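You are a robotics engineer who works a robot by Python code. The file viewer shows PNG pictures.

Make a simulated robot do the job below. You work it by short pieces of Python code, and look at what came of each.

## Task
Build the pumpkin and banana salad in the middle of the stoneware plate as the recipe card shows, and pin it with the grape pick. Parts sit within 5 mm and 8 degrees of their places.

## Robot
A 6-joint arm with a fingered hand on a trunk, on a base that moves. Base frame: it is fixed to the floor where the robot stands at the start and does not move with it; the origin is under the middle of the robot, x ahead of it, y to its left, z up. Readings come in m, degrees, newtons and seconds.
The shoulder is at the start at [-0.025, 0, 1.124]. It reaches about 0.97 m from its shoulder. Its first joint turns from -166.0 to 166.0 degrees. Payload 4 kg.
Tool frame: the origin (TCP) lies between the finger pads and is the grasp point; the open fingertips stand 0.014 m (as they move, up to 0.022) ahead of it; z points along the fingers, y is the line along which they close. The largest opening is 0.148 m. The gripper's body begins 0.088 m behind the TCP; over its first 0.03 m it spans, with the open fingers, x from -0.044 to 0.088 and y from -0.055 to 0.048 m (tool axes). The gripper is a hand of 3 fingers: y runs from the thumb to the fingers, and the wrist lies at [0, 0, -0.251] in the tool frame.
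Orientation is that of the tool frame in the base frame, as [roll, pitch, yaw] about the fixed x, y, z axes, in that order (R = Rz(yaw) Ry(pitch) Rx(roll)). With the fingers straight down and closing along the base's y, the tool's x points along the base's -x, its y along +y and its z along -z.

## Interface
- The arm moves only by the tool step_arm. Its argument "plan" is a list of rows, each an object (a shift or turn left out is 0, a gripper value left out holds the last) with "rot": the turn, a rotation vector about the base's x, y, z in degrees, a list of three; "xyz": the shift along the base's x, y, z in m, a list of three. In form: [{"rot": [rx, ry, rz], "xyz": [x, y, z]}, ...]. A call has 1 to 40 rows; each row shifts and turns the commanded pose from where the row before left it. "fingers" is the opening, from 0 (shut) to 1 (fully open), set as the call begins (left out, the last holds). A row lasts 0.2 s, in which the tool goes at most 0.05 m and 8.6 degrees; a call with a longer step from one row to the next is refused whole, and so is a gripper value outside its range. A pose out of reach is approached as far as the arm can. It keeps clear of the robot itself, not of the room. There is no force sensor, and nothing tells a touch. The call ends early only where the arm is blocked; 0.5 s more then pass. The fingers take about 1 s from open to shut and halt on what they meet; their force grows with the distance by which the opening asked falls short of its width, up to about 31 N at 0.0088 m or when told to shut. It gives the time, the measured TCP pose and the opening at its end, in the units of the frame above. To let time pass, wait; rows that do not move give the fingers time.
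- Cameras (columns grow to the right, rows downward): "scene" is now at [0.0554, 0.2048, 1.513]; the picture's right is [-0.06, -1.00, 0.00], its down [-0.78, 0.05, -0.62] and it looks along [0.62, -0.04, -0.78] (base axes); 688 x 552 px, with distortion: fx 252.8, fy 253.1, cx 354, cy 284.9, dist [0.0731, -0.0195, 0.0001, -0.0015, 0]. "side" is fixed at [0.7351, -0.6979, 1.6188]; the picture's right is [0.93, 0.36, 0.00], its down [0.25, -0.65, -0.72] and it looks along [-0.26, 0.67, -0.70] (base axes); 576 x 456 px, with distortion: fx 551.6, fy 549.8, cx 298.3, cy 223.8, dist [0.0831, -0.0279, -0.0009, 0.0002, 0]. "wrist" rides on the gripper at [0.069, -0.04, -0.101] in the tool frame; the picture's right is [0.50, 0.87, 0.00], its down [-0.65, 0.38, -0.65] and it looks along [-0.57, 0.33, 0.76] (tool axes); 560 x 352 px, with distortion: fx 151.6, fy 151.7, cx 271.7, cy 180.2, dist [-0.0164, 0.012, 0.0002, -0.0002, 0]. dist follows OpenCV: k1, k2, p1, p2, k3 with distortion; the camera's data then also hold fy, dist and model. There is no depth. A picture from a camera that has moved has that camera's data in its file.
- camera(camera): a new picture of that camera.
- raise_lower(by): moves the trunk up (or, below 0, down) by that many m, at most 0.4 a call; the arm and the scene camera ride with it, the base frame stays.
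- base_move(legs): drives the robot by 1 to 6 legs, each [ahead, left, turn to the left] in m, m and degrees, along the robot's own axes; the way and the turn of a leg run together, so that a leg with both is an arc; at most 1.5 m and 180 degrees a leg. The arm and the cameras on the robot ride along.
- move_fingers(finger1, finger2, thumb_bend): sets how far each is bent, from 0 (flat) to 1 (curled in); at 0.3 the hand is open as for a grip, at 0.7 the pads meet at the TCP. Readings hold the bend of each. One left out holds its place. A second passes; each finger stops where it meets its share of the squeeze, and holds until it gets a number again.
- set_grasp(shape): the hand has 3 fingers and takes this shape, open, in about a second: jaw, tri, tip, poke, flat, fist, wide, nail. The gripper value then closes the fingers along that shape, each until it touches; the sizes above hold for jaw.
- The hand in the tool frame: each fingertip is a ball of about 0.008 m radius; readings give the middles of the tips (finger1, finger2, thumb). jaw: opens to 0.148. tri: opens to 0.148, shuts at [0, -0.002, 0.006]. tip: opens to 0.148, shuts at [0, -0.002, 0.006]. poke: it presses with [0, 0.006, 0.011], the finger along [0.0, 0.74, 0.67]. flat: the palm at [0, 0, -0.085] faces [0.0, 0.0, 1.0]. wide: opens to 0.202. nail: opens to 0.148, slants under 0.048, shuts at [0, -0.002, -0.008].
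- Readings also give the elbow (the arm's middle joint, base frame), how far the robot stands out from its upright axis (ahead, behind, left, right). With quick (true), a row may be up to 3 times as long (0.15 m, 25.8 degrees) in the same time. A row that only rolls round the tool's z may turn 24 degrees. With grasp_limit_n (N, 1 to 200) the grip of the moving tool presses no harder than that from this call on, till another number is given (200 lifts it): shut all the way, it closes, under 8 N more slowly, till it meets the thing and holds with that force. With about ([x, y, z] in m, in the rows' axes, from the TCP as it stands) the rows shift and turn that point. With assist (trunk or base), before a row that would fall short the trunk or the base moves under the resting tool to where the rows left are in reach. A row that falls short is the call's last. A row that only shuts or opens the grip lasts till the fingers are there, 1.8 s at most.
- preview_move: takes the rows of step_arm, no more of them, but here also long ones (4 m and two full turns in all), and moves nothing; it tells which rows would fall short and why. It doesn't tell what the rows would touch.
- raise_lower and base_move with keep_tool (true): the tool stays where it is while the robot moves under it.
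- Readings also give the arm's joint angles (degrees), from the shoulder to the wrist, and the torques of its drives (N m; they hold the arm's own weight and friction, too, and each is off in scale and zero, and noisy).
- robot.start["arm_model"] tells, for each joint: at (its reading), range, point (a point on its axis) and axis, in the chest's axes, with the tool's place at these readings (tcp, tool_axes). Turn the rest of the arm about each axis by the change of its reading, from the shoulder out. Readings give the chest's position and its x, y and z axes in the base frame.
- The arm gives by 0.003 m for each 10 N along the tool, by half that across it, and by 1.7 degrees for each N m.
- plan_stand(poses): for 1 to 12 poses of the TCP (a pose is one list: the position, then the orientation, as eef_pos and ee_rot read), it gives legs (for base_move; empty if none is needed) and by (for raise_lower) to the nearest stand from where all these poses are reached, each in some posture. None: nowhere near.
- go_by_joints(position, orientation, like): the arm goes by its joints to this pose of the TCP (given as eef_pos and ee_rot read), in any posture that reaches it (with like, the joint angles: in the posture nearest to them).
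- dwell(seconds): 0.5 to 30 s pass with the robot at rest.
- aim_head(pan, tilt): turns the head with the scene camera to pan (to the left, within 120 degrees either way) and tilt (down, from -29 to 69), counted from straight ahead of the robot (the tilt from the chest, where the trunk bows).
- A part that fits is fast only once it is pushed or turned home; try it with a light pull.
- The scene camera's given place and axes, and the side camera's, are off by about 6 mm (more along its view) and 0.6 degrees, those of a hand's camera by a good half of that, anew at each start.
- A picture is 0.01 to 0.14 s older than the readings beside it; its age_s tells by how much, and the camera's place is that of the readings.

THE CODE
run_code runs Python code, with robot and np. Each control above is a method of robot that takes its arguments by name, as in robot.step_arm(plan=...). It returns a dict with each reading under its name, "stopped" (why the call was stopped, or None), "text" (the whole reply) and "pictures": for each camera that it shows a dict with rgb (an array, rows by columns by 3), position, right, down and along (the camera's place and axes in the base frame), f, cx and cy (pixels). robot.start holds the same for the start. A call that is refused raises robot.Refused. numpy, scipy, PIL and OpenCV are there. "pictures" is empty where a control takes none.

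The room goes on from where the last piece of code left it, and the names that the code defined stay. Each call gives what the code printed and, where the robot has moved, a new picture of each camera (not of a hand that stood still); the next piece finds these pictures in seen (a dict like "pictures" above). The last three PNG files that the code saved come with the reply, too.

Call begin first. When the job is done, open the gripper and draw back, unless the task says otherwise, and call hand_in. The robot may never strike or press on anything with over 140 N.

Request:
begin()

```text
The code runs in /workdir/runs/start0.
clock: 0.0
eef_pos: [0.2708, -0.3157, 1.1266]
ee_rot: [-179.9, 0.0, -180.0]
finger_gap: 0.148
shape: jaw
bend: [0.3, 0.3, 0.3]
fingertips: [[0.0714, 0.0413, 0.006], [-0.0707, 0.0408, 0.0067], [0.0001, -0.0817, 0.0053]]
joint angles: [50.7, 4.9, 0.0, 104.8, 6.5, 65.6, -143.2]
joint torques: [-0.14, -12.87, 0.21, -7.01, 0.05, 0.11, 0.02]
elbow: [0.0688, -0.0537, 1.485]
trunk travel left (down, up): [-0.274, 0.043]
robot x, y, heading: [-0.0022, -0.0008, -0.2]
stands out: [0.353, 0.279, 0.339, 0.407]
chest position: [-0.0536, 0.0008, 1.1283]
chest axes: [[0.9911, 0.0, -0.1333], [0.0, 1.0, 0.0], [0.1333, 0.0, 0.9911]]
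head pan, tilt: [-3.6, 51.6]
at 0 s; pictures: scene, wrist, side
```

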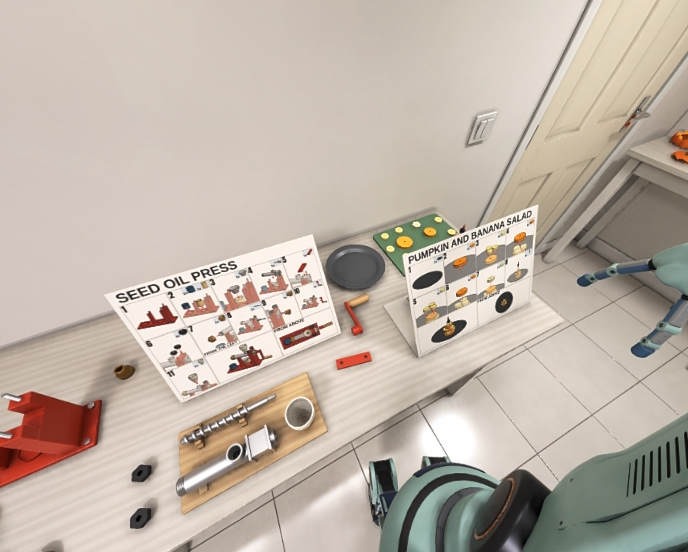

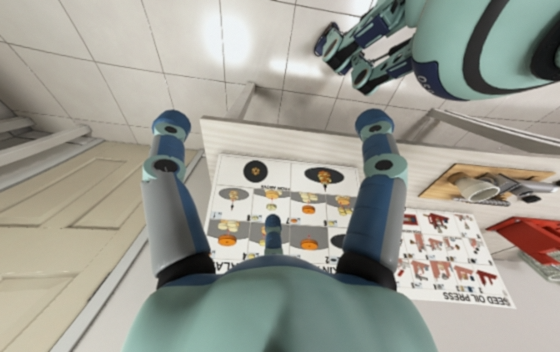

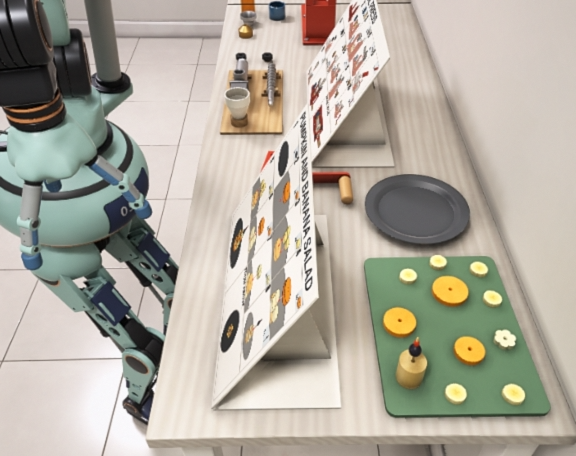

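```python
import cv2, os
from PIL import Image
print(os.getcwd())
print(robot.start.keys())
for k,v in robot.start.items():
    if k not in('pictures','text'): print(k,v)
for k,p in robot.start['pictures'].items():
    print(k,{a:b for a,b in p.items() if a!='rgb'})
def crop(p,x0,y0,x1,y1,s,name):
    im=p['rgb'] if isinstance(p,dict) else p
    c=cv2.resize(im[y0:y1,x0:x1],None,fx=s,fy=s,interpolation=cv2.INTER_CUBIC)
    Image.fromarray(c).save(name)
P=robot.start['pictures']
crop(P['scene'],390,195,560,365,6,'a.png')
crop(P['side'],340,160,576,430,4,'b.png')
```

```text
/workdir/runs/start0
dict_keys(['stopped', 'text', 'clock', 'eef_pos', 'ee_rot', 'finger_gap', 'shape', 'bend', 'fingertips', 'joint angles', 'joint torques', 'elbow', 'trunk travel left (down, up)', 'robot x, y, heading', 'stands out', 'chest position', 'chest axes', 'head pan, tilt', 'pictures', 'arm_model'])
stopped None
clock 0.0
eef_pos [0.2708, -0.3157, 1.1266]
ee_rot [-179.9, 0.0, -180.0]
finger_gap 0.148
shape jaw
bend [0.3, 0.3, 0.3]
fingertips [[0.0714, 0.0413, 0.006], [-0.0707, 0.0408, 0.0067], [0.0001, -0.0817, 0.0053]]
joint angles [50.7, 4.9, 0.0, 104.8, 6.5, 65.6, -143.2]
joint torques [-0.14, -12.87, 0.21, -7.01, 0.05, 0.11, 0.02]
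elbow [0.0688, -0.0537, 1.485]
trunk travel left (down, up) [-0.274, 0.043]
robot x, y, heading [-0.0022, -0.0008, -0.2]
stands out [0.353, 0.279, 0.339, 0.407]
chest position [-0.0536, 0.0008, 1.1283]
chest axes [[0.9911, 0.0, -0.1333], [0.0, 1.0, 0.0], [0.1333, 0.0, 0.9911]]
head pan, tilt [-3.6, 51.6]
arm_model {'at': [50.73, 4.92, 0.0, 104.77, 6.54, 65.55, -143.21], 'range': [[-164.0, 164.0], [-84.0, 118.0], [0.0, 0.0], [2.0, 147.0], [-164.0, 164.0], [-115.0, 115.0], [-172.0, 172.0]], 'point': [[0.03, 0.0, -0.1675], [0.03, 0.0, 0.0], [0.0361, -0.0075, 0.1119], [0.0743, -0.0542, 0.3698], [0.1483, -0.1447, 0.3683], [0.2884, -0.316, 0.289], [0.2977, -0.316, 0.2197]], 'axis': [[0.0, 0.0, -1.0], [0.7742, 0.6329, 0.0], [0.0, 0.0, 0.0], [0.7742, 0.6329, 0.0], [0.5959, -0.7289, -0.3371], [0.7935, 0.599, 0.1073], [0.134, 0.0, -0.991]], 'slides': [False, False, False, False, False, False, False], 'tcp': [0.3219, -0.316, 0.0406], 'tool_axes': [[-0.991, -0.0002, -0.134], [-0.0002, 1.0, 0.0], [0.134, 0.0, -0.991]]}
scene {'position': array([0.0554, 0.2048, 1.513 ]), 'right': array([-0.0625, -0.998 ,  0.    ]), 'down': array([-0.7824,  0.049 , -0.6208]), 'along': array([ 0.6196, -0.0388, -0.7839]), 'f': 252.8, 'cx': 354.0, 'cy': 284.9, 'fy': 253.1, 'dist': array([ 0.0731, -0.0195,  0.0001, -0.0015,  0.    ]), 'model': 'radial', 'age_s': 0.066}
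wrist {'position': array([ 0.2012, -0.3565,  1.2258]), 'right': array([-5.011e-01,  8.654e-01,  3.000e-04]), 'down': array([0.6546, 0.3787, 0.6543]), 'along': array([ 0.5662,  0.328 , -0.7563]), 'f': 151.6, 'cx': 271.7, 'cy': 180.2, 'fy': 151.7, 'dist': array([-0.0164,  0.012 ,  0.0002, -0.0002,  0.    ]), 'model': 'radial', 'age_s': 0.079}
side {'position': array([ 0.7351, -0.6979,  1.6188]), 'right': array([0.9313, 0.3643, 0.    ]), 'down': array([ 0.2538, -0.649 , -0.7172]), 'along': array([-0.2612,  0.6679, -0.6969]), 'f': 551.6, 'cx': 298.3, 'cy': 223.8, 'fy': 549.8, 'dist': array([ 0.0831, -0.0279, -0.0009,  0.0002,  0.    ]), 'model': 'radial', 'age_s': 0.083}
at 0 s; pictures: a.png, b.png
```

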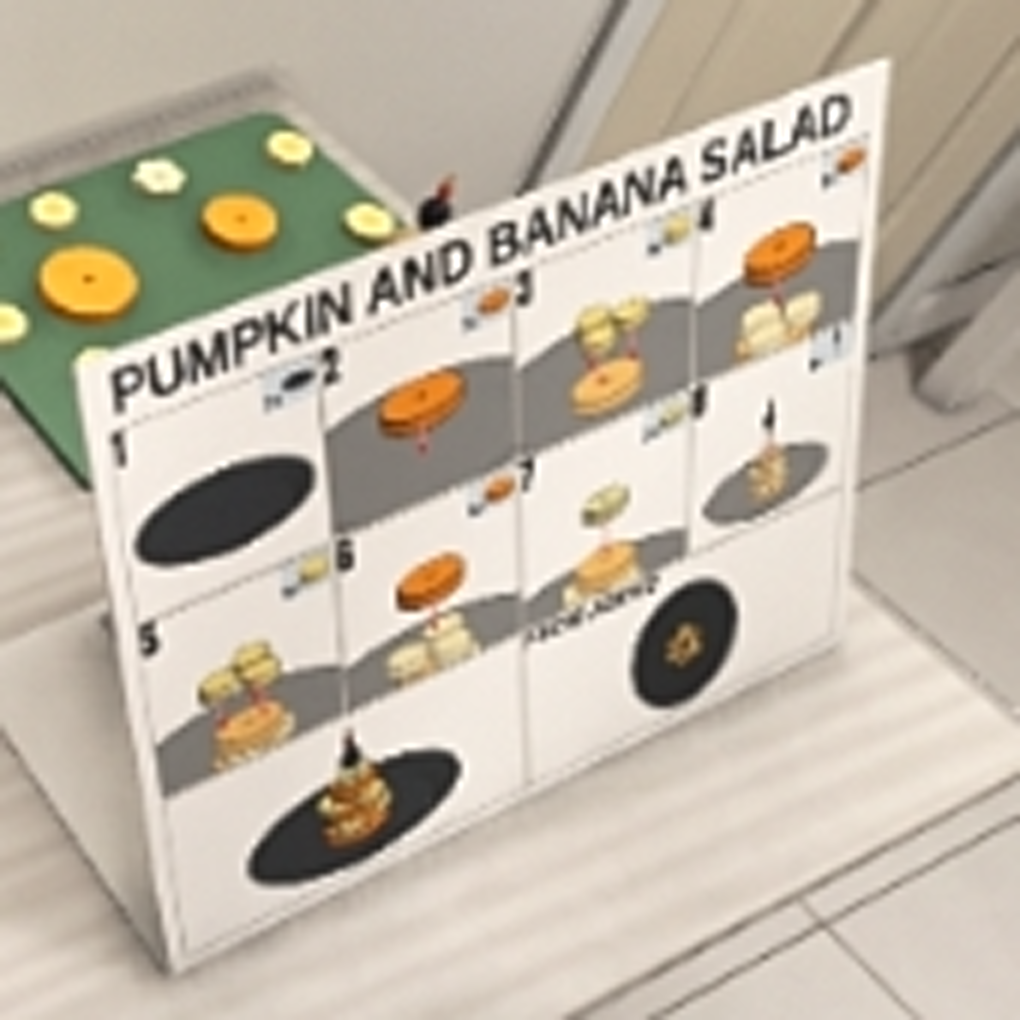

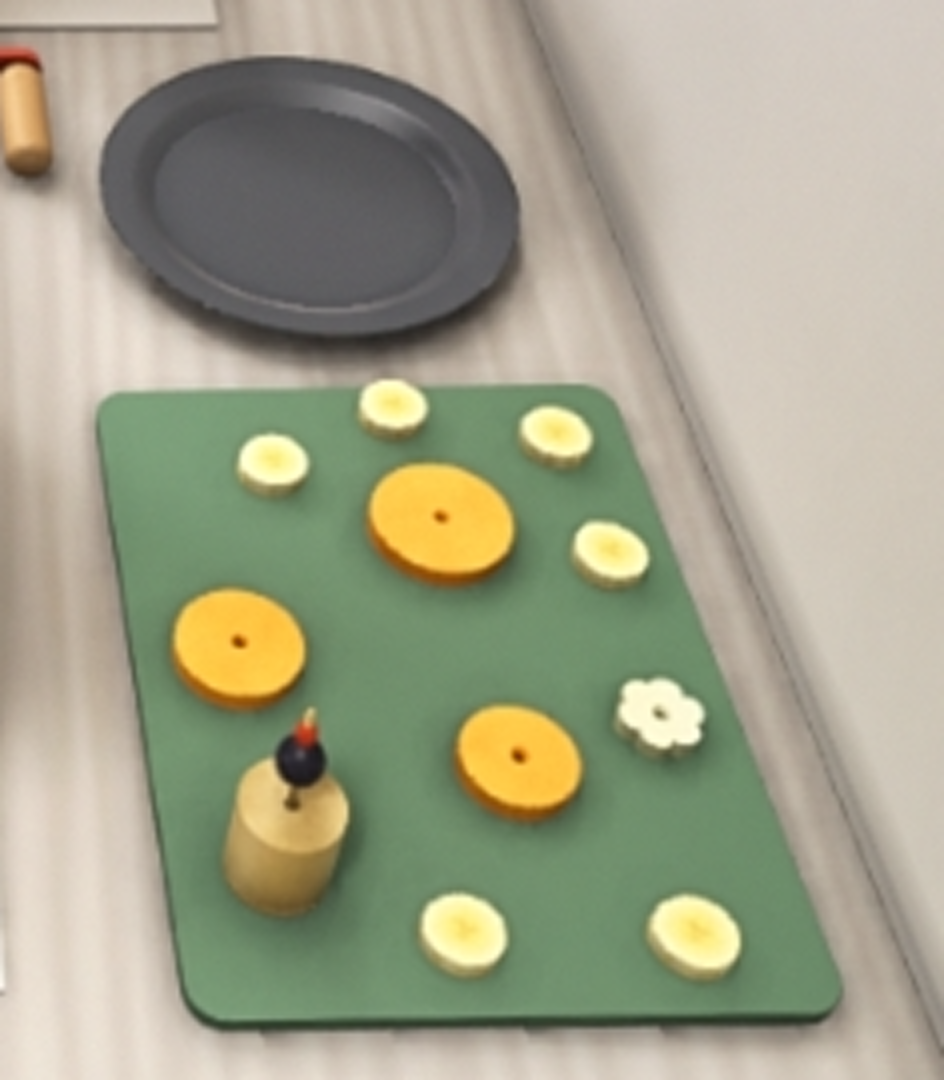

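```python
from scipy.spatial.transform import Rotation as Rot
np.set_printoptions(precision=4,suppress=True)
def K(p): return np.array([[p['f'],0,p['cx']],[0,p.get('fy',p['f']),p['cy']],[0,0,1.]])
def Rc(p): return np.array([p['right'],p['down'],p['along']],float)
def ray(p,uv):
    uv=np.array(uv,float).reshape(-1,1,2)
    n=cv2.undistortPointsIter(uv,K(p),np.array(p['dist'],float),None,None,(cv2.TERM_CRITERIA_COUNT|cv2.TERM_CRITERIA_EPS,50,1e-10)).reshape(-1,2)
    d=np.c_[n,np.ones(len(n))]@Rc(p)
    d/=np.linalg.norm(d,axis=1)[:,None]
    return d if len(d)>1 else d[0]
def proj(p,X):
    X=np.array(X,float).reshape(-1,3)
    c=(X-np.array(p['position']))@Rc(p).T
    uv,_=cv2.projectPoints(c,np.zeros(3),np.zeros(3),K(p),np.array(p['dist'],float))
    uv=uv.reshape(-1,2)
    return uv if len(uv)>1 else uv[0]
def onz(p,uv,z):
    d=ray(p,uv); o=np.array(p['position'])
    if d.ndim==1: return o+d*(z-o[2])/d[2]
    return o+d*((z-o[2])/d[:,2])[:,None]
def tri(*obs):
    A=np.zeros((3,3));b=np.zeros(3)
    for p,uv in obs:
        d=ray(p,uv);M=np.eye(3)-np.outer(d,d);A+=M;b+=M@np.array(p['position'])
    X=np.linalg.solve(A,b)
    return X,[float(np.round(np.linalg.norm(proj(p,X)-uv),1)) for p,uv in obs]
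S=P['scene'];D=P['side'];W=P['wrist']
sc=lambda x,y:(390+(x+.5)/6-.5,195+(y+.5)/6-.5)
sd=lambda x,y:(340+(x+.5)/4-.5,160+(y+.5)/4-.5)
for n,a,b in [('big',sc(88,279),sd(441,517)),('p2',sc(240,218),sd(518,755)),('flower',sc(159,174),sd(660,713)),('b',sc(289,146),sd(695,932)),('b',sc(369,217),sd(463,930)),('b',sc(52,208),sd(611,550)),('grape',sc(434,213),sd(301,762)),('plate',(355.5,266),sd(308,200)),('cardTR',sc(888,60),(318,297)),('cardTL',sc(75,360),(310,105)),('cardBR',sc(840,648),(213,408))]:
    print(n,tri((S,a),(D,b)))
```

```text
big (array([ 0.7592, -0.03  ,  0.8674]), [0.9, 2.0])
p2 (array([ 0.809 , -0.1383,  0.867 ]), [1.1, 2.7])
flower (array([ 0.8581, -0.0964,  0.8657]), [1.1, 2.7])
b (array([ 0.8806, -0.1894,  0.8655]), [1.1, 3.2])
b (array([ 0.8027, -0.2208,  0.8668]), [1.4, 3.7])
b (array([ 0.8294, -0.0196,  0.8658]), [0.9, 2.2])
grape (array([ 0.7316, -0.217 ,  0.9298]), [1.2, 2.8])
plate (array([0.6584, 0.1611, 0.8554]), [0.3, 0.6])
cardTR (array([ 0.611 , -0.3124,  1.1072]), [0.8, 1.7])
cardTL (array([0.456 , 0.0709, 1.1072]), [0.1, 0.2])
cardBR (array([ 0.4744, -0.369 ,  0.8484]), [1.3, 2.3])
at 0 s; pictures: none, as the robot has not moved
```

```python
st={'r':robot.start}
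def Rof(r): return Rot.from_euler('xyz',r['ee_rot'],degrees=True)
def cur(): return np.array(st['r']['eef_pos']),Rof(st['r'])
def rows_to(p0,R0,p1,R1,step=0.04,rstep=7):
    dp=np.array(p1)-p0; rv=(R1*R0.inv()).as_rotvec(degrees=True)
    n=int(max(1,np.ceil(np.linalg.norm(dp)/step),np.ceil(np.linalg.norm(rv)/rstep)))
    return [{'xyz':(dp/n).tolist(),'rot':(rv/n).tolist()} for _ in range(n)]
def show(r):
    print('t',r.get('clock'),'pos',r['eef_pos'],'rot',r['ee_rot'],'gap',r['finger_gap'],'stopped',r['stopped'],'q',r['joint angles'])
def do(r,quiet=False):
    st['r']=r
    if not quiet: show(r)
    return r
def move(p,R=None,step=0.04,rstep=7,quiet=False,**kw):
    p0,R0=cur()
    if R is None: R=R0
    rows=rows_to(p0,R0,p,R,step,rstep)
    while rows:
        r=do(robot.step_arm(plan=rows[:40],**kw),quiet); rows=rows[40:]
        if r['stopped']: print(r['text']); break
    return r
def prev(p,R=None):
    p0,R0=cur()
    if R is None: R=R0
    r=robot.preview_move(plan=rows_to(p0,R0,p,R)[:40]); print(r['text']); return r
def cam(n): return robot.camera(camera=n)['pictures'][n]
TH=np.radians(21.8)
ex=np.array([np.cos(TH),np.sin(TH),0]);ey=np.array([-np.sin(TH),np.cos(TH),0]);ez=np.array([0,0,1.])
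def T(X): X=np.array(X); return np.stack([X@ex,X@ey,X@ez],-1)
def B(t): return np.array(t)@np.array([ex,ey,ez])
for n,uv in [('front corner',(147,436)),('front far',(226,10)),('back',(576,340)),('back far',(412,10)),('end',(576,440))]:
    print(n,T(onz(D,uv,0.85)))
for n,X in [('plate',[0.6584,0.1611,0.8554]),('TR',[0.611,-0.3124,1.1072]),('TL',[0.456,0.0709,1.1072]),('BR',[0.4744,-0.369,0.8484]),('far b',[0.8806,-0.1894,0.8655]),('grape',[0.7316,-0.217,0.9298])]: print(n,T(X))
Rdown=Rot.from_euler('xyz',[180,0,180],degrees=True)
# camera side toward up/robot
Rv=Rot.from_rotvec(-45*ey,degrees=True)*Rot.from_rotvec([0,0,-8],degrees=True)*Rdown
print(Rv.as_matrix())
nC=-ex*np.cos(np.radians(30))+ez*0.5
C0=np.array([0.465,-0.15,0.98])
r=prev(C0+nC*0.09,Rv)
print(r.keys())
```

```text
front corner [ 0.212  -0.5607  0.85  ]
front far [0.2014 0.8749 0.85  ]
back [ 0.8755 -0.4036  0.85  ]
back far [0.8066 0.8672 0.85  ]
end [ 0.8137 -0.5677  0.85  ]
plate [ 0.6711 -0.0949  0.8554]
TR [ 0.4513 -0.517   1.1072]
TL [ 0.4497 -0.1035  1.1072]
BR [ 0.3034 -0.5188  0.8484]
far b [ 0.7473 -0.5029  0.8655]
grape [ 0.5987 -0.4732  0.9298]
[[-0.7543  0.004   0.6565]
 [ 0.2336  0.9362  0.2626]
 [-0.6136  0.3514 -0.7071]]
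would fall short: row 6, 7 (row 6: joint 6 at its end (1 is at the shoulder); short by 0.02 m and 5.0 degrees; another posture of the arm reaches the last pose; with assist the robot looks for a place from which the rows are in reach)
fingertips at the last pose, as now bent (base frame): [[0.342, -0.123, 0.991], [0.449, -0.156, 1.078], [0.396, -0.255, 0.991]]
dict_keys(['stopped', 'text', 'would fall short', 'fingertips at the last pose, as now bent (base frame)', 'pictures'])
at 0 s; pictures: scene, wrist, side
```

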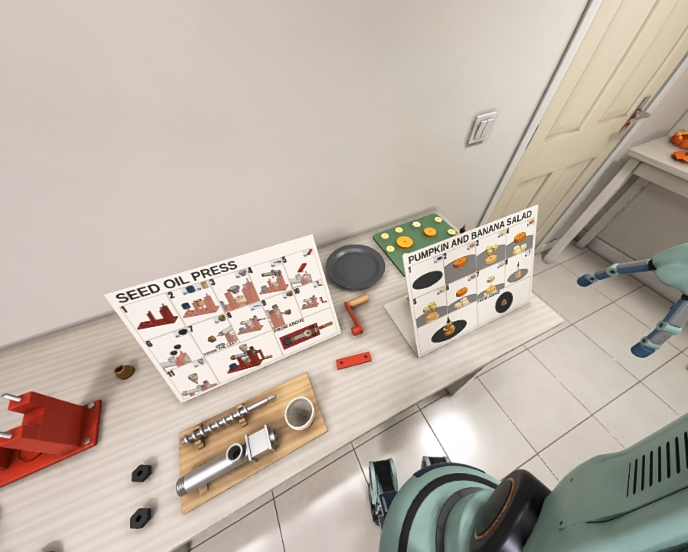

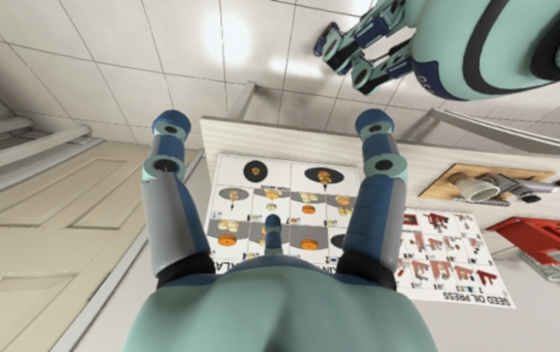

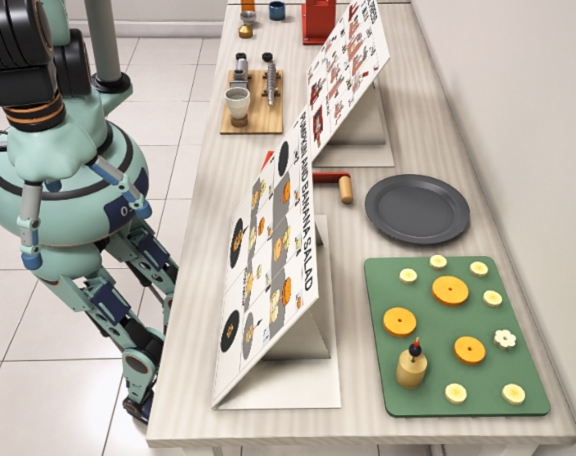

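```python
from scipy.optimize import least_squares
AM=robot.start['arm_model']
q0=np.array(AM['at']);PT=np.array(AM['point']);AX=np.array(AM['axis']);RG=np.array(AM['range'])
def chest(r=None):
    r=r or st['r']; return np.array(r['chest position']),np.array(r['chest axes']).T
def fk(q,ch=None):
    R=np.eye(3);t=np.zeros(3);pts=[]
    for i in range(7):
        pts.append(R@PT[i]+t)
        if i==2: continue
        Ri=Rot.from_rotvec(AX[i]/np.linalg.norm(AX[i])*np.radians(q[i]-q0[i])).as_matrix()
        t=t+R@(PT[i]-Ri@PT[i]);R=R@Ri
    p=R@np.array(AM['tcp'])+t;Rt=R@np.array(AM['tool_axes']).T
    c,Cm=ch or chest()
    return Cm@p+c,Cm@Rt,np.array(pts)@Cm.T+c
print(fk(q0))
def ik(p,R,qi=None,ch=None):
    qi=np.array(qi if qi is not None else st['r']['joint angles'],float)
    idx=[0,1,3,4,5,6]
    def f(x):
        q=qi.copy();q[idx]=x;pp,RR,_=fk(q,ch)
        return np.r_[(pp-p)*1000,Rot.from_matrix(RR@R.as_matrix().T).as_rotvec(degrees=True)*3]
    s=least_squares(f,qi[idx]);q=qi.copy();q[idx]=s.x
    return np.round(q,1),round(float(np.linalg.norm(s.fun)),1)
for yaw in [-8,22,52]:
  for tilt in [30,45]:
    Rv=Rot.from_rotvec(-tilt*ey,degrees=True)*Rot.from_rotvec([0,0,yaw],degrees=True)*Rdown
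    print(yaw,tilt,ik(C0+nC*0.09,Rv))
def pose(p,R): return list(map(float,p))+list(map(float,R.as_euler('xyz',degrees=True)))
Rz=lambda a: Rot.from_rotvec([0,0,a],degrees=True)
pts=[B([0.67,-0.095,0.86]),B([0.67,-0.095,1.05]),B([0.75,-0.50,0.86]),B([0.75,-0.50,0.98]),B([0.6,-0.47,1.05]),B([0.76,-0.25,0.86])]
print(robot.plan_stand(poses=[pose(p,Rz(22)*Rdown) for p in pts])['text'])
print(robot.plan_stand(poses=[pose(p,Rz(22)*Rdown) for p in pts[:2]])['text'])
```

```text
(array([ 0.2708, -0.3152,  1.1256]), array([[-1.    , -0.0002,  0.0007],
       [-0.0002,  1.    ,  0.    ],
       [-0.0007,  0.    , -1.    ]]), array([[-0.0462,  0.0008,  0.9583],
       [-0.0239,  0.0008,  1.1243],
       [-0.0029, -0.0067,  1.2344],
       [ 0.0693, -0.0534,  1.4849],
       [ 0.1425, -0.1439,  1.4736],
       [ 0.2708, -0.3152,  1.3763],
       [ 0.2707, -0.3152,  1.3064]]))
-8 30 (array([  38.8,    7.1,    0. ,  126.3,   55.3,   37.9, -164.1]), 0.0)
-8 45 (array([  45.8,   10. ,    0. ,  132.5,   81.3,   46.5, -194.2]), 0.0)
22 30 (array([  38.8,    7.1,    0. ,  126.3,   55.3,   37.9, -194.1]), 0.0)
22 45 (array([  45.8,   10. ,    0. ,  132.5,   81.3,   46.5, -224.2]), 0.0)
52 30 (array([  38.8,    7.1,    0. ,  126.3,   55.3,   37.9, -224.1]), 0.0)
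52 45 (array([  45.8,   10. ,    0. ,  132.5,   81.3,   46.5, -254.2]), 0.0)
legs: None
by: None
legs: [[0.15, 0.0, 0.0]]
by: -0.1
at 0 s; pictures: scene, wrist, side
```

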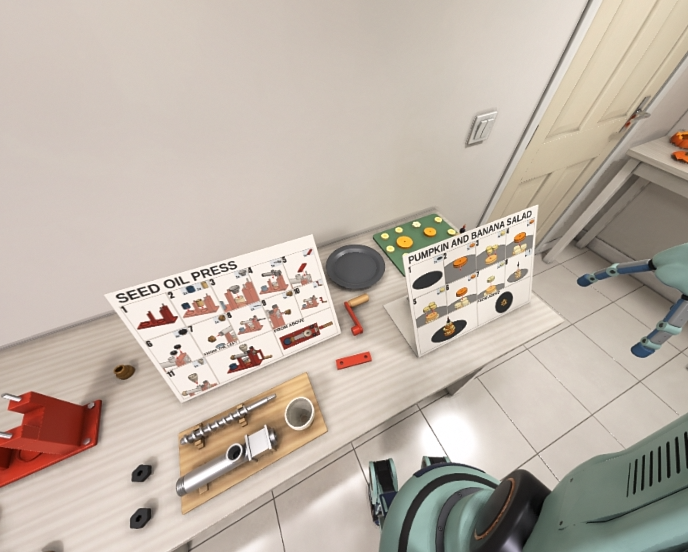

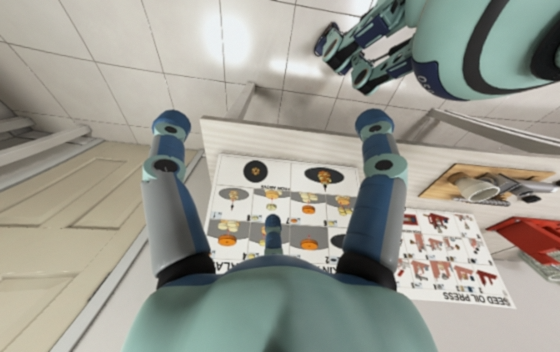

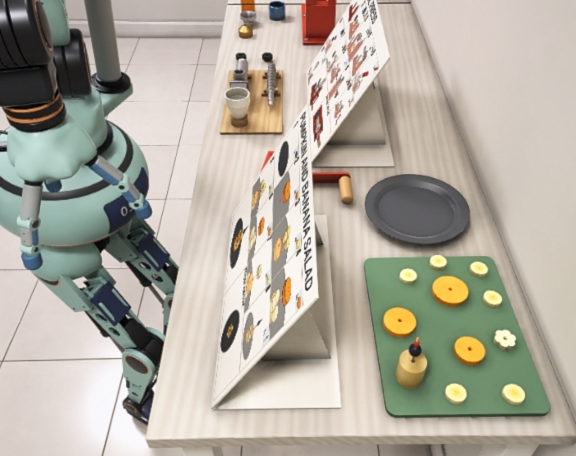

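```python
TL=np.array([0.456,0.0709,1.1072]);TR=np.array([0.611,-0.3124,1.1072]);BR=np.array([0.4744,-0.369,0.8484])
cu=(TR-TL);CW=np.linalg.norm(cu);cu/=CW;cv=(BR-TR);cv-=cu*(cv@cu);CH=np.linalg.norm(cv);cv/=CH;nC=np.cross(cv,cu)
print(CW,CH,cu,cv,nC)
cp=lambda u,v,h=0: TL+cu*u+cv*v+nC*h
for yaw in [-60,-90,-120]:
  Rv=Rot.from_rotvec(-52*ey,degrees=True)*Rz(yaw)*Rdown
  for u,v in [(0.1,0.08),(0.3,0.08),(0.1,0.22),(0.3,0.22)]:
    print(yaw,u,v,ik(cp(u,v,0.06),Rv,qi=[45,10,0,130,80,46,-140]),cp(u,v,0.06)-Rv.apply([0,0,.251]))
```

```text
0.4134536128757373 0.2980586642703 [ 0.3749 -0.9271  0.    ] [-0.4599 -0.186  -0.8683] [-0.805  -0.3255  0.4961]
-60 0.1 0.08 (array([  29.2,   -2.5,    0. ,  143.8,  100.3,   41.3, -145.7]), 0.0) [ 0.2248 -0.1297  1.222 ]
-60 0.3 0.08 (array([  45.7,   19. ,    0. ,  112.7,   79.4,   52.7, -132.9]), 0.0) [ 0.2997 -0.3151  1.222 ]
-60 0.1 0.22 (array([  40.1,   19.9,    0. ,  153.1,  116. ,   55.9, -184.2]), 0.0) [ 0.1604 -0.1557  1.1005]
-60 0.3 0.22 (array([  52.7,   32.2,    0. ,  119.4,   88.7,   55.1, -157.8]), 0.0) [ 0.2353 -0.3411  1.1005]
-90 0.1 0.08 (array([  29.2,   -2.5,    0. ,  143.8,  100.3,   41.3, -115.7]), 0.0) [ 0.2248 -0.1297  1.222 ]
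-90 0.3 0.08 (array([  45.7,   19. ,    0. ,  112.7,   79.4,   52.7, -102.9]), 0.0) [ 0.2997 -0.3151  1.222 ]
-90 0.1 0.22 (array([  40.1,   19.9,    0. ,  153.1,  116. ,   55.9, -154.2]), 0.0) [ 0.1604 -0.1557  1.1005]
-90 0.3 0.22 (array([  52.7,   32.2,    0. ,  119.4,   88.7,   55.1, -127.8]), 0.0) [ 0.2353 -0.3411  1.1005]
-120 0.1 0.08 (array([ 29.2,  -2.5,   0. , 143.8, 100.3,  41.3, -85.7]), 0.0) [ 0.2248 -0.1297  1.222 ]
-120 0.3 0.08 (array([ 45.7,  19. ,   0. , 112.7,  79.4,  52.7, -72.9]), 0.0) [ 0.2997 -0.3151  1.222 ]
-120 0.1 0.22 (array([  40.1,   19.9,    0. ,  153.1,  116. ,   55.9, -124.2]), 0.0) [ 0.1604 -0.1557  1.1005]
-120 0.3 0.22 (array([ 52.7,  32.2,   0. , 119.4,  88.7,  55.1, -97.8]), 0.0) [ 0.2353 -0.3411  1.1005]
at 0 s; pictures: none, as the robot has not moved
```

```python
Rv=Rot.from_rotvec(-50*ey,degrees=True)*Rz(-60)*Rdown
def rect(p,s=3000,name=None,u0=-0.01,u1=0.425,v0=-0.01,v1=0.31):
    U,V=np.meshgrid(np.arange(u0,u1,1/s),np.arange(v0,v1,1/s))
    X=TL+U[...,None]*cu+V[...,None]*cv
    uv=projf(p,X.reshape(-1,3)).reshape(U.shape+(2,)).astype(np.float32)
    im=cv2.remap(p['rgb'],uv[...,0],uv[...,1],cv2.INTER_CUBIC)
    if name: Image.fromarray(im).save(name)
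    return im
def projf(p,X):
    c=(X-np.array(p['position']))@Rc(p).T
    z=np.maximum(c[:,2],1e-4);x=c[:,0]/z;y=c[:,1]/z
    k1,k2,p1,p2,k3=p['dist'];r2=x*x+y*y;f=1+k1*r2+k2*r2*r2+k3*r2**3
    xd=x*f+2*p1*x*y+p2*(r2+2*x*x);yd=y*f+p1*(r2+2*y*y)+2*p2*x*y
    uv=np.c_[p['f']*xd+p['cx'],p['fy']*yd+p['cy']]
    uv[(c[:,2]<1e-3)|(r2>(6 if p['f']<200 else 3.2))]=-100
    return uv
r=move(cp(0.3,0.10,0.09),Rv)
w=cam('wrist');rect(w,2400,'a.png');
```

```text
t 2.6 pos [0.4509, -0.2549, 1.0633] rot [130.4, 5.9, 116.9] gap 0.148 stopped None q [49.4, 17.8, 0.0, 114.7, 75.6, 54.2, -132.9]
at 3 s; pictures: scene, wrist, side, a.png
```

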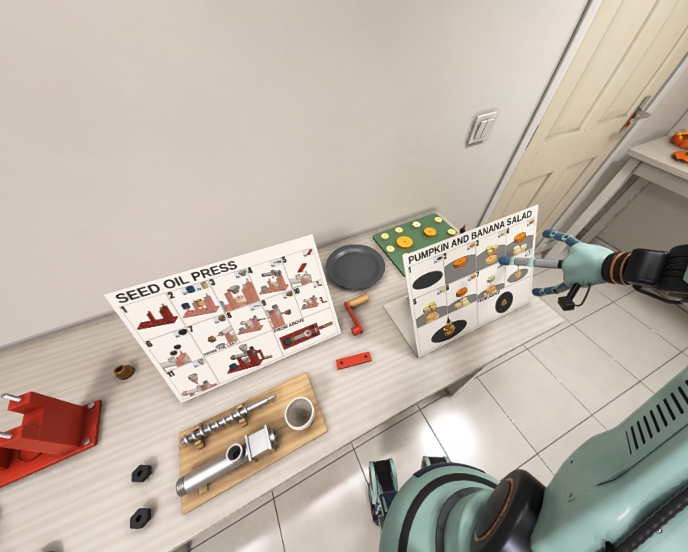

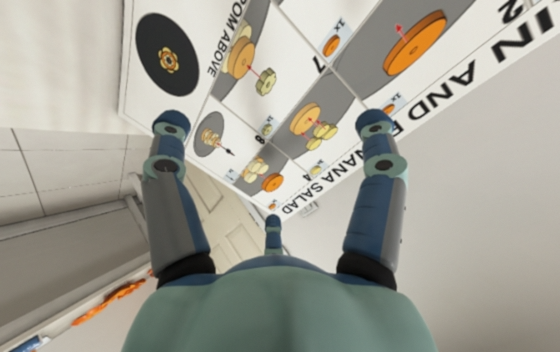

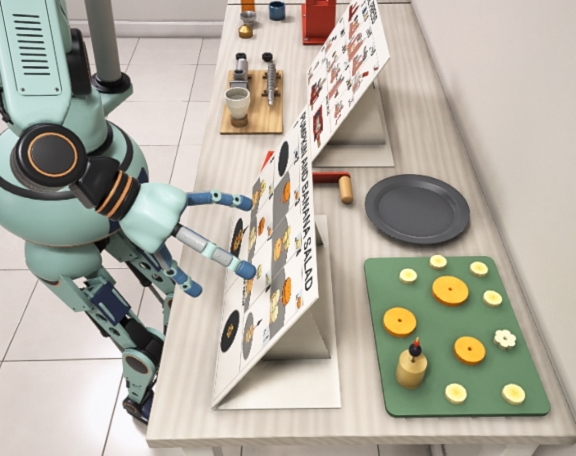

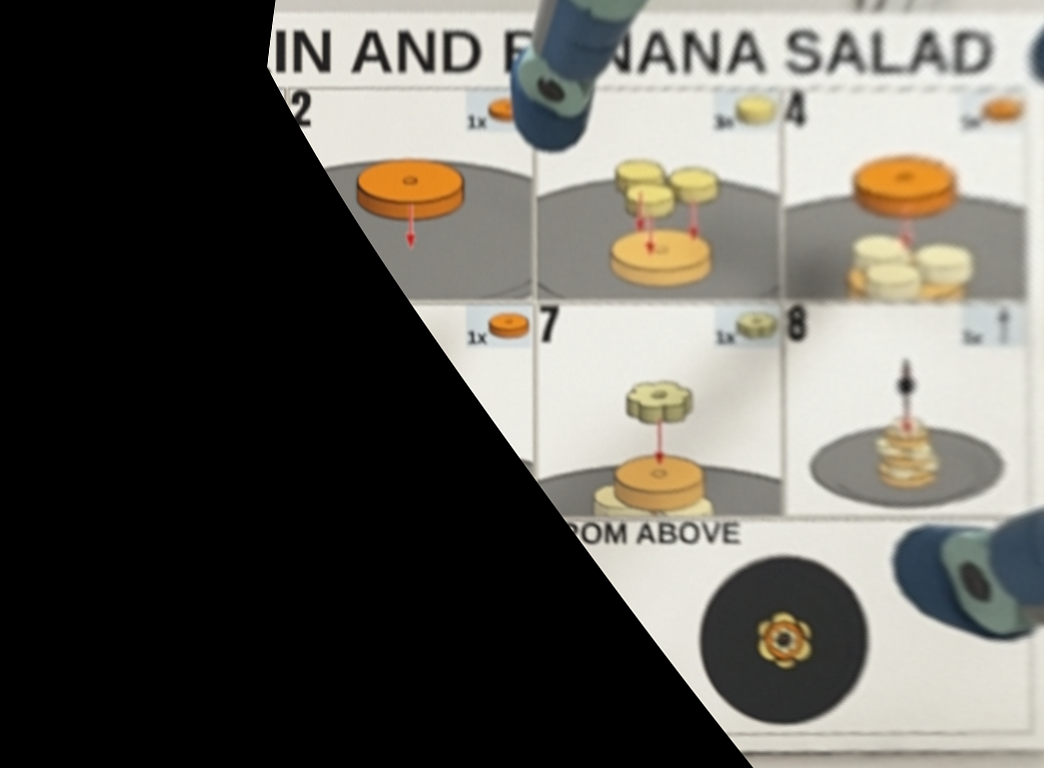

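```python
CAMP=np.array([0.069,-0.04,-0.101])
w=cam('wrist');p_,R_=cur()
CAMP=R_.inv().apply(w['position']-p_);CAMR=Rc(w)@R_.as_matrix()
print(CAMP,CAMR)
tips=np.array([[0.071,0.041,0.006],[-0.071,0.041,0.006],[0,-0.082,0.006]])
def cardview(u,v,R,px=(272,85),clear=0.018):
    n=np.array([(px[0]-271.7)/151.6,(px[1]-180.2)/151.7,1]);d=R.apply(n@CAMR);d/=np.linalg.norm(d)
    X=cp(u,v)
    for L in np.arange(0.1,0.4,0.002):
        tcp=X-d*L-R.apply(CAMP)
        if ((tcp+R.apply(tips)-TL)@nC).min()-0.008>clear: break
    return tcp,L
Rv=Rot.from_rotvec(-57*ey,degrees=True)*Rz(-60)*Rdown
for u,v in [(0.316,0.256),(0.265,0.08),(0.367,0.08),(0.265,0.16),(0.367,0.16),(0.16,0.16),(0.16,0.08),(0.06,0.16),(0.11,0.256)]:
    t,L=cardview(u,v,Rv); print(u,v,t,L,ik(t,Rv))
cardpics={}
t,L=cardview(0.316,0.256,Rv);move(t+nC*0.03,Rv);move(t,Rv);cardpics['top']=cam('wrist')
rect(cardpics['top'],9000,'a.png',0.26,0.37,0.2,0.3);
```

```text
[ 0.0677 -0.0422 -0.1013] [[ 0.5013  0.8653 -0.0008]
 [-0.6555  0.3791 -0.6533]
 [-0.5649  0.328   0.7571]]
0.316 0.256 [ 0.4637 -0.315   0.937 ] 0.14000000000000004 (array([  53. ,   40.8,    0. ,  106.3,   88.7,   59.6, -154.3]), 0.0)
0.265 0.08 [ 0.5255 -0.235   1.0898] 0.14000000000000004 (array([  42.9,   20.8,    0. ,  108.3,   84.1,   53.9, -132.2]), 0.0)
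0.367 0.08 [ 0.5637 -0.3296  1.0898] 0.14000000000000004 (array([  47.4,   33.1,    0. ,   86.9,   76. ,   59.1, -122.2]), 0.0)
0.265 0.16 [ 0.4887 -0.2499  1.0204] 0.14000000000000004 (array([  46.7,   26.8,    0. ,  113.7,   89.7,   55.9, -146.4]), 0.0)
0.367 0.16 [ 0.5269 -0.3444  1.0204] 0.14000000000000004 (array([  50.6,   37.7,    0. ,   92.4,   80.4,   59.5, -134.4]), 0.0)
0.16 0.16 [ 0.4493 -0.1525  1.0204] 0.14000000000000004 (array([  40.5,   17.1,    0. ,  132. ,  101.1,   53.1, -157.4]), 0.0)
0.16 0.08 [ 0.4861 -0.1376  1.0898] 0.14000000000000004 (array([  36. ,    9.5,    0. ,  126. ,   93.9,   48.6, -140.4]), 0.0)
0.06 0.16 [ 0.4118 -0.0598  1.0204] 0.14000000000000004 (array([  30.7,    8.9,    0. ,  146.9,  115.9,   50.9, -167.2]), 0.0)
0.11 0.256 [ 0.3864 -0.124   0.937 ] 0.14000000000000004 (array([  42.7,   27.7,    0. ,  143.3,  112.8,   60.4, -182.2]), 0.0)
t 3.9 pos [0.4398, -0.3254, 0.9541] rot [123.0, 7.2, 116.7] gap 0.148 stopped None q [56.3, 38.9, 0.0, 107.7, 85.8, 61.8, -154.3]
t 4.5 pos [0.4619, -0.3164, 0.9363] rot [123.4, 7.0, 116.2] gap 0.148 stopped None q [53.0, 40.9, 0.0, 106.4, 88.9, 59.5, -154.6]
at 4 s; pictures: scene, wrist, side, a.png
```

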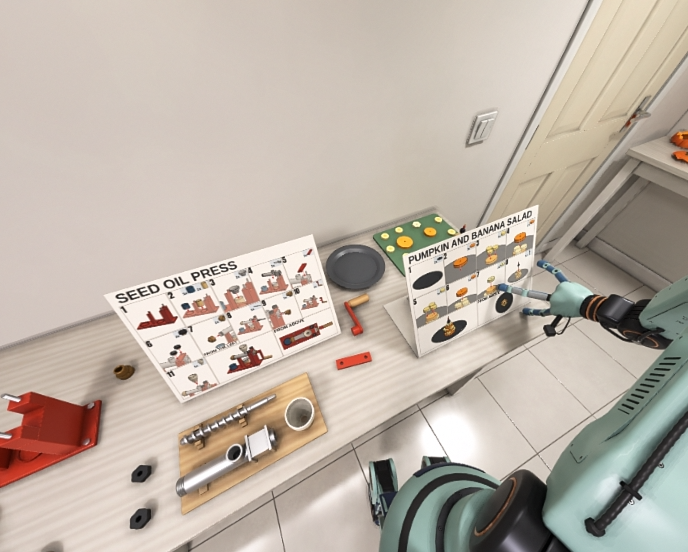

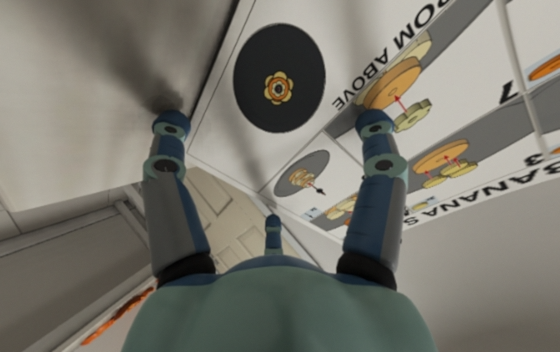

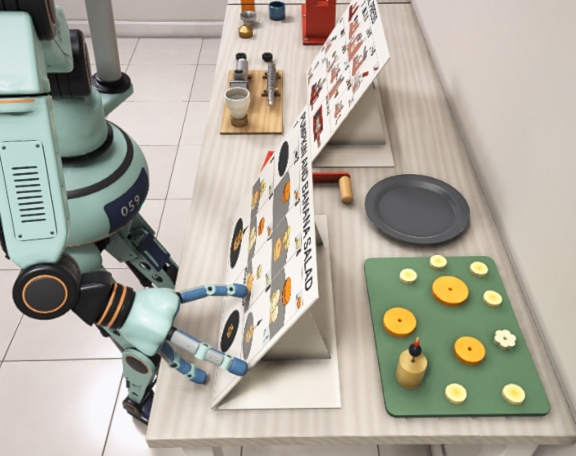

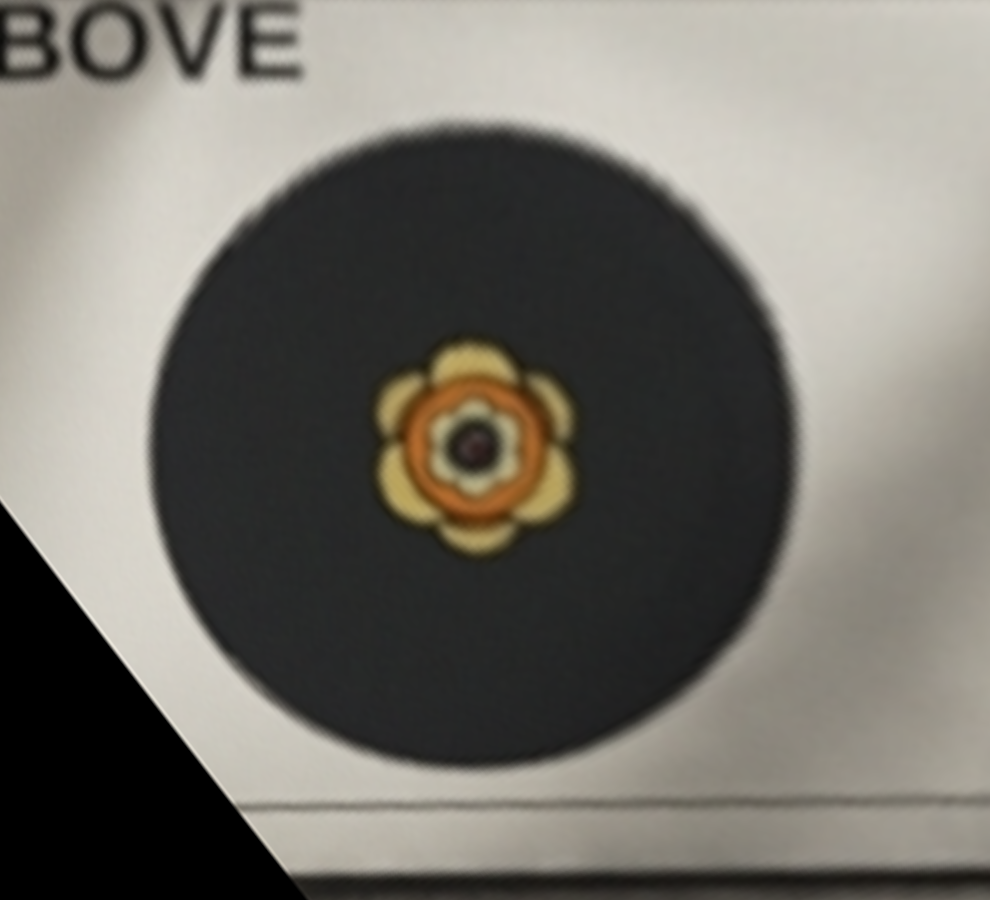

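```python
ims=[]
t,L=cardview(0.316,0.256,Rv);move(t+nC*0.02+ez*0.02,Rv,quiet=True)
for n,u,v in [('8',0.367,0.16),('4',0.367,0.08),('3',0.265,0.08),('7',0.265,0.16),('6',0.16,0.16),('2',0.16,0.08)]:
    t,L=cardview(u,v,Rv,clear=0.022);r=move(t,Rv);cardpics[n]=cam('wrist')
    ims.append(rect(cardpics[n],6000,None,u-0.055,u+0.055,v-0.052,v+0.052)[:620,:650])
    if r['stopped']:break
for i in range(0,len(ims),2): Image.fromarray(np.hstack(ims[i:i+2])).save('abc'[i//2]+'.png')
```

```text
t 6.1 pos [0.5246, -0.3446, 1.023] rot [123.2, 6.6, 116.2] gap 0.148 stopped None q [50.8, 37.4, 0.0, 92.5, 80.1, 60.0, -133.9]
t 6.9 pos [0.5595, -0.3314, 1.0927] rot [123.2, 6.6, 116.1] gap 0.148 stopped None q [47.8, 32.7, 0.0, 87.2, 75.8, 59.5, -121.9]
t 7.9 pos [0.521, -0.2354, 1.0909] rot [123.1, 7.1, 116.3] gap 0.148 stopped None q [43.2, 20.4, 0.0, 108.9, 84.4, 54.1, -132.9]
t 8.7 pos [0.4868, -0.2497, 1.0212] rot [123.2, 6.9, 116.6] gap 0.148 stopped None q [46.9, 26.6, 0.0, 113.7, 89.1, 56.1, -146.1]
t 9.8 pos [0.444, -0.1542, 1.0236] rot [123.4, 7.0, 116.2] gap 0.148 stopped None q [41.0, 16.4, 0.0, 132.6, 100.7, 53.2, -157.3]
t 10.6 pos [0.4831, -0.1405, 1.0907] rot [123.5, 6.9, 116.2] gap 0.148 stopped None q [36.3, 9.2, 0.0, 126.0, 93.2, 48.6, -139.8]
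at 11 s; pictures: scene, wrist, side, a.png, b.png, c.png
```

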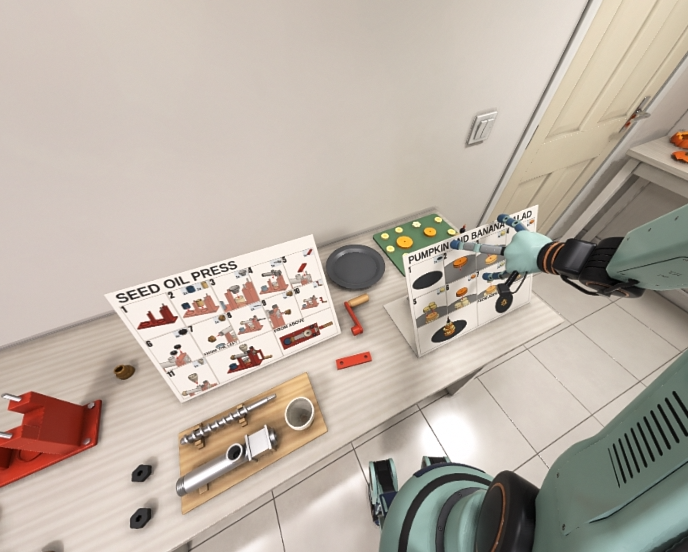

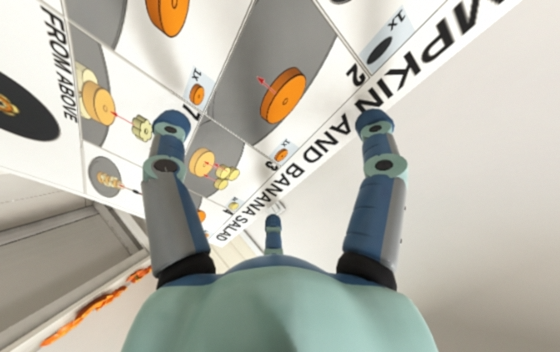

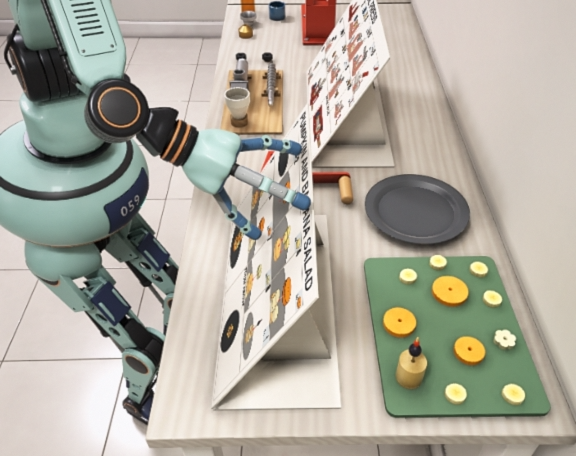

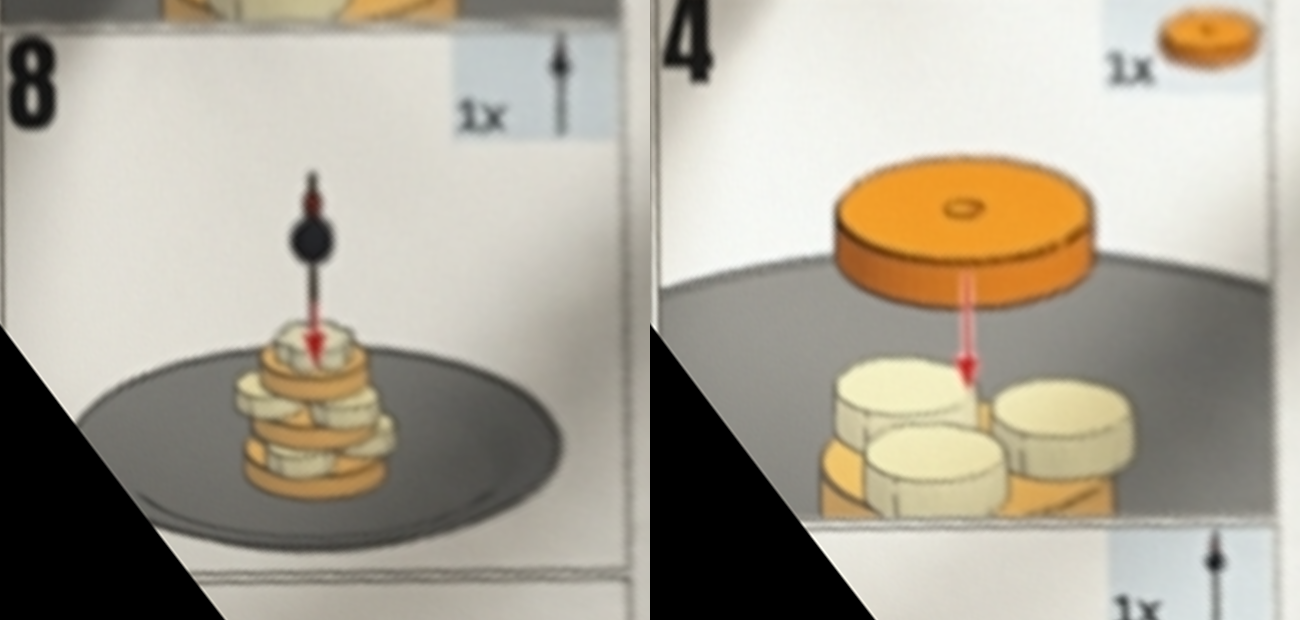

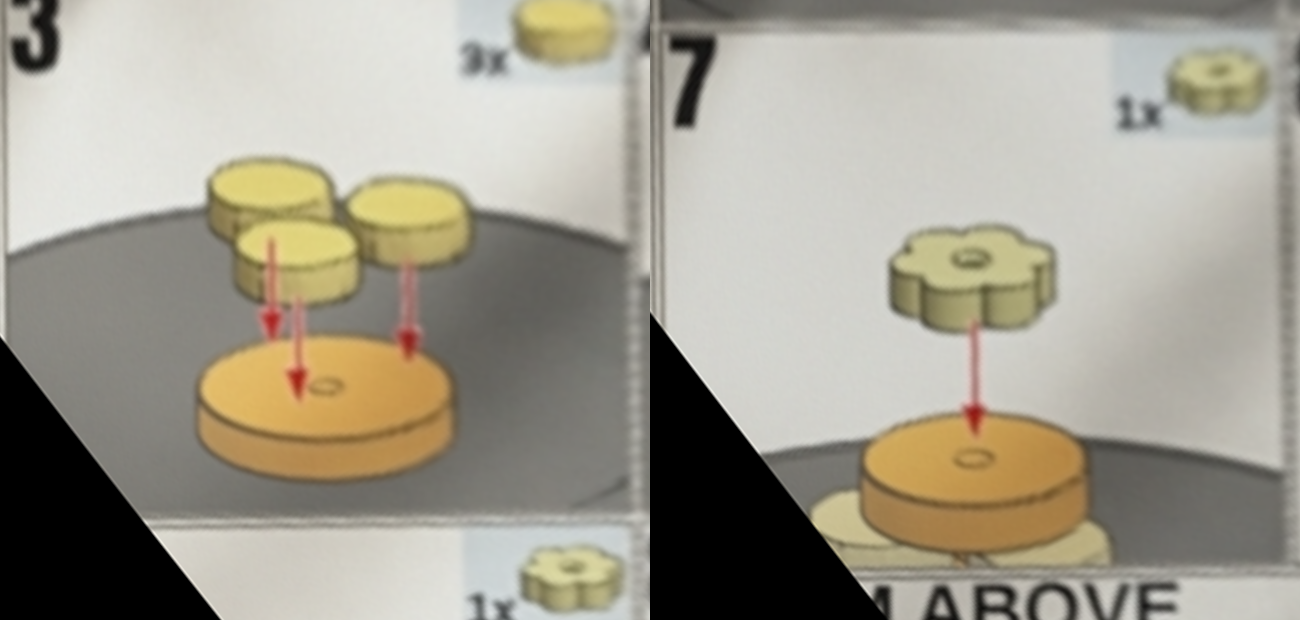

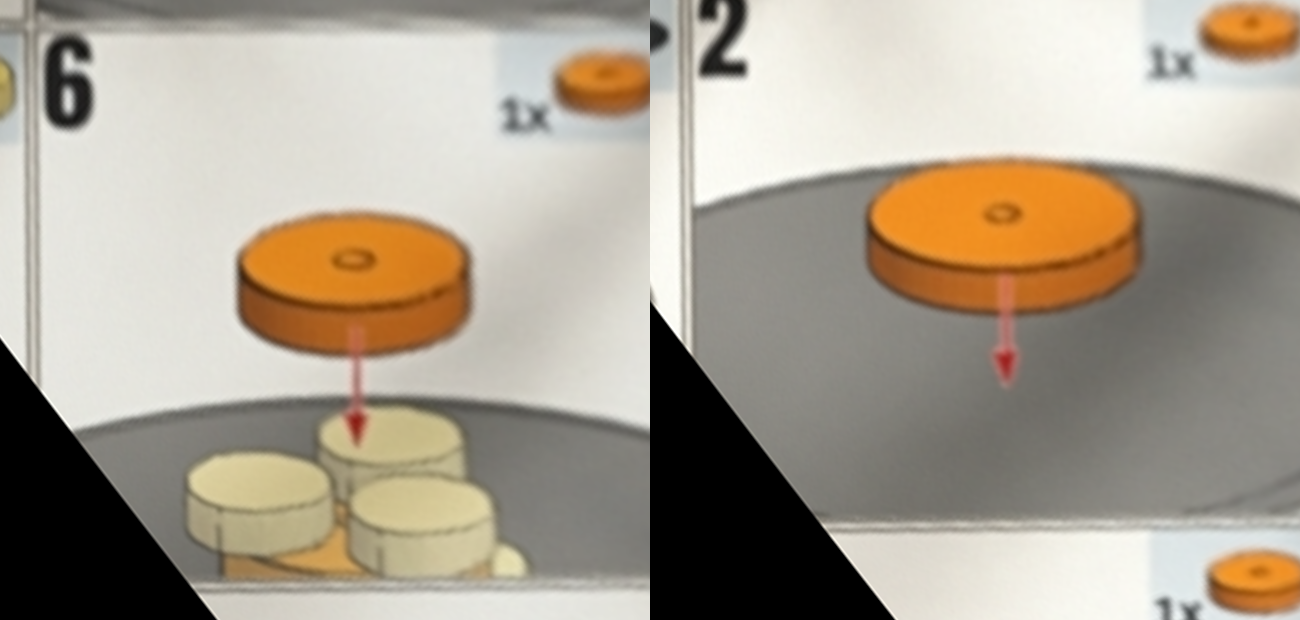

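```python
Rv2=Rz(15)*Rot.from_rotvec(-50*ey,degrees=True)*Rz(-100)*Rdown
for u,v in [(0.06,0.16),(0.11,0.25),(0.06,0.08)]:
    t,L=cardview(u,v,Rv2,clear=0.025); print(u,v,t,L,ik(t,Rv2),(t+Rv2.apply(tips))[:,2].min())
```

```text
0.06 0.16 [ 0.3925 -0.0903  1.0154] 0.17600000000000007 (array([  39.1,   11.3,    0. ,  136.6,   84. ,   53. , -114.4]), 0.0) 0.9581417110036199
0.11 0.25 [ 0.3698 -0.1534  0.9372] 0.17600000000000007 (array([  48.1,   27. ,    0. ,  132.3,   84.3,   55.8, -128.8]), 0.0) 0.8799960209361195
0.06 0.08 [ 0.4293 -0.0754  1.0848] 0.17600000000000007 (array([ 34.3,   3.8,   0. , 129.8,  76.4,  52.4, -95.8]), 0.0) 1.0276045466191757
at 11 s; pictures: none, as the robot has not moved
```

```python
move(cur()[0]+nC*0.03,Rv,quiet=True)
t,L=cardview(0.06,0.16,Rv2,clear=0.025);move(t+nC*0.03,Rv2);move(t,Rv2);cardpics['5']=cam('wrist')
rect(cardpics['5'],6000,'a.png',-0.005,0.125,0.03,0.215)
t,L=cardview(0.11,0.245,Rv2,clear=0.025);move(t,Rv2);cardpics['f']=cam('wrist')
rect(cardpics['f'],6000,'b.png',0.0,0.22,0.2,0.305);
```

```text
t 12.5 pos [0.3686, -0.0985, 1.0313] rot [134.4, -23.4, 104.9] gap 0.148 stopped None q [43.0, 7.8, 0.0, 139.0, 80.6, 55.1, -113.8]
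t 13.2 pos [0.3928, -0.0884, 1.0129] rot [134.8, -24.2, 105.5] gap 0.148 stopped None q [38.9, 11.8, 0.0, 136.3, 83.7, 53.1, -114.2]
t 14.1 pos [0.373, -0.1545, 0.9418] rot [134.7, -23.6, 105.1] gap 0.148 stopped None q [47.8, 26.2, 0.0, 132.1, 83.9, 55.7, -127.6]
at 14 s; pictures: scene, wrist, side, a.png, b.png
```

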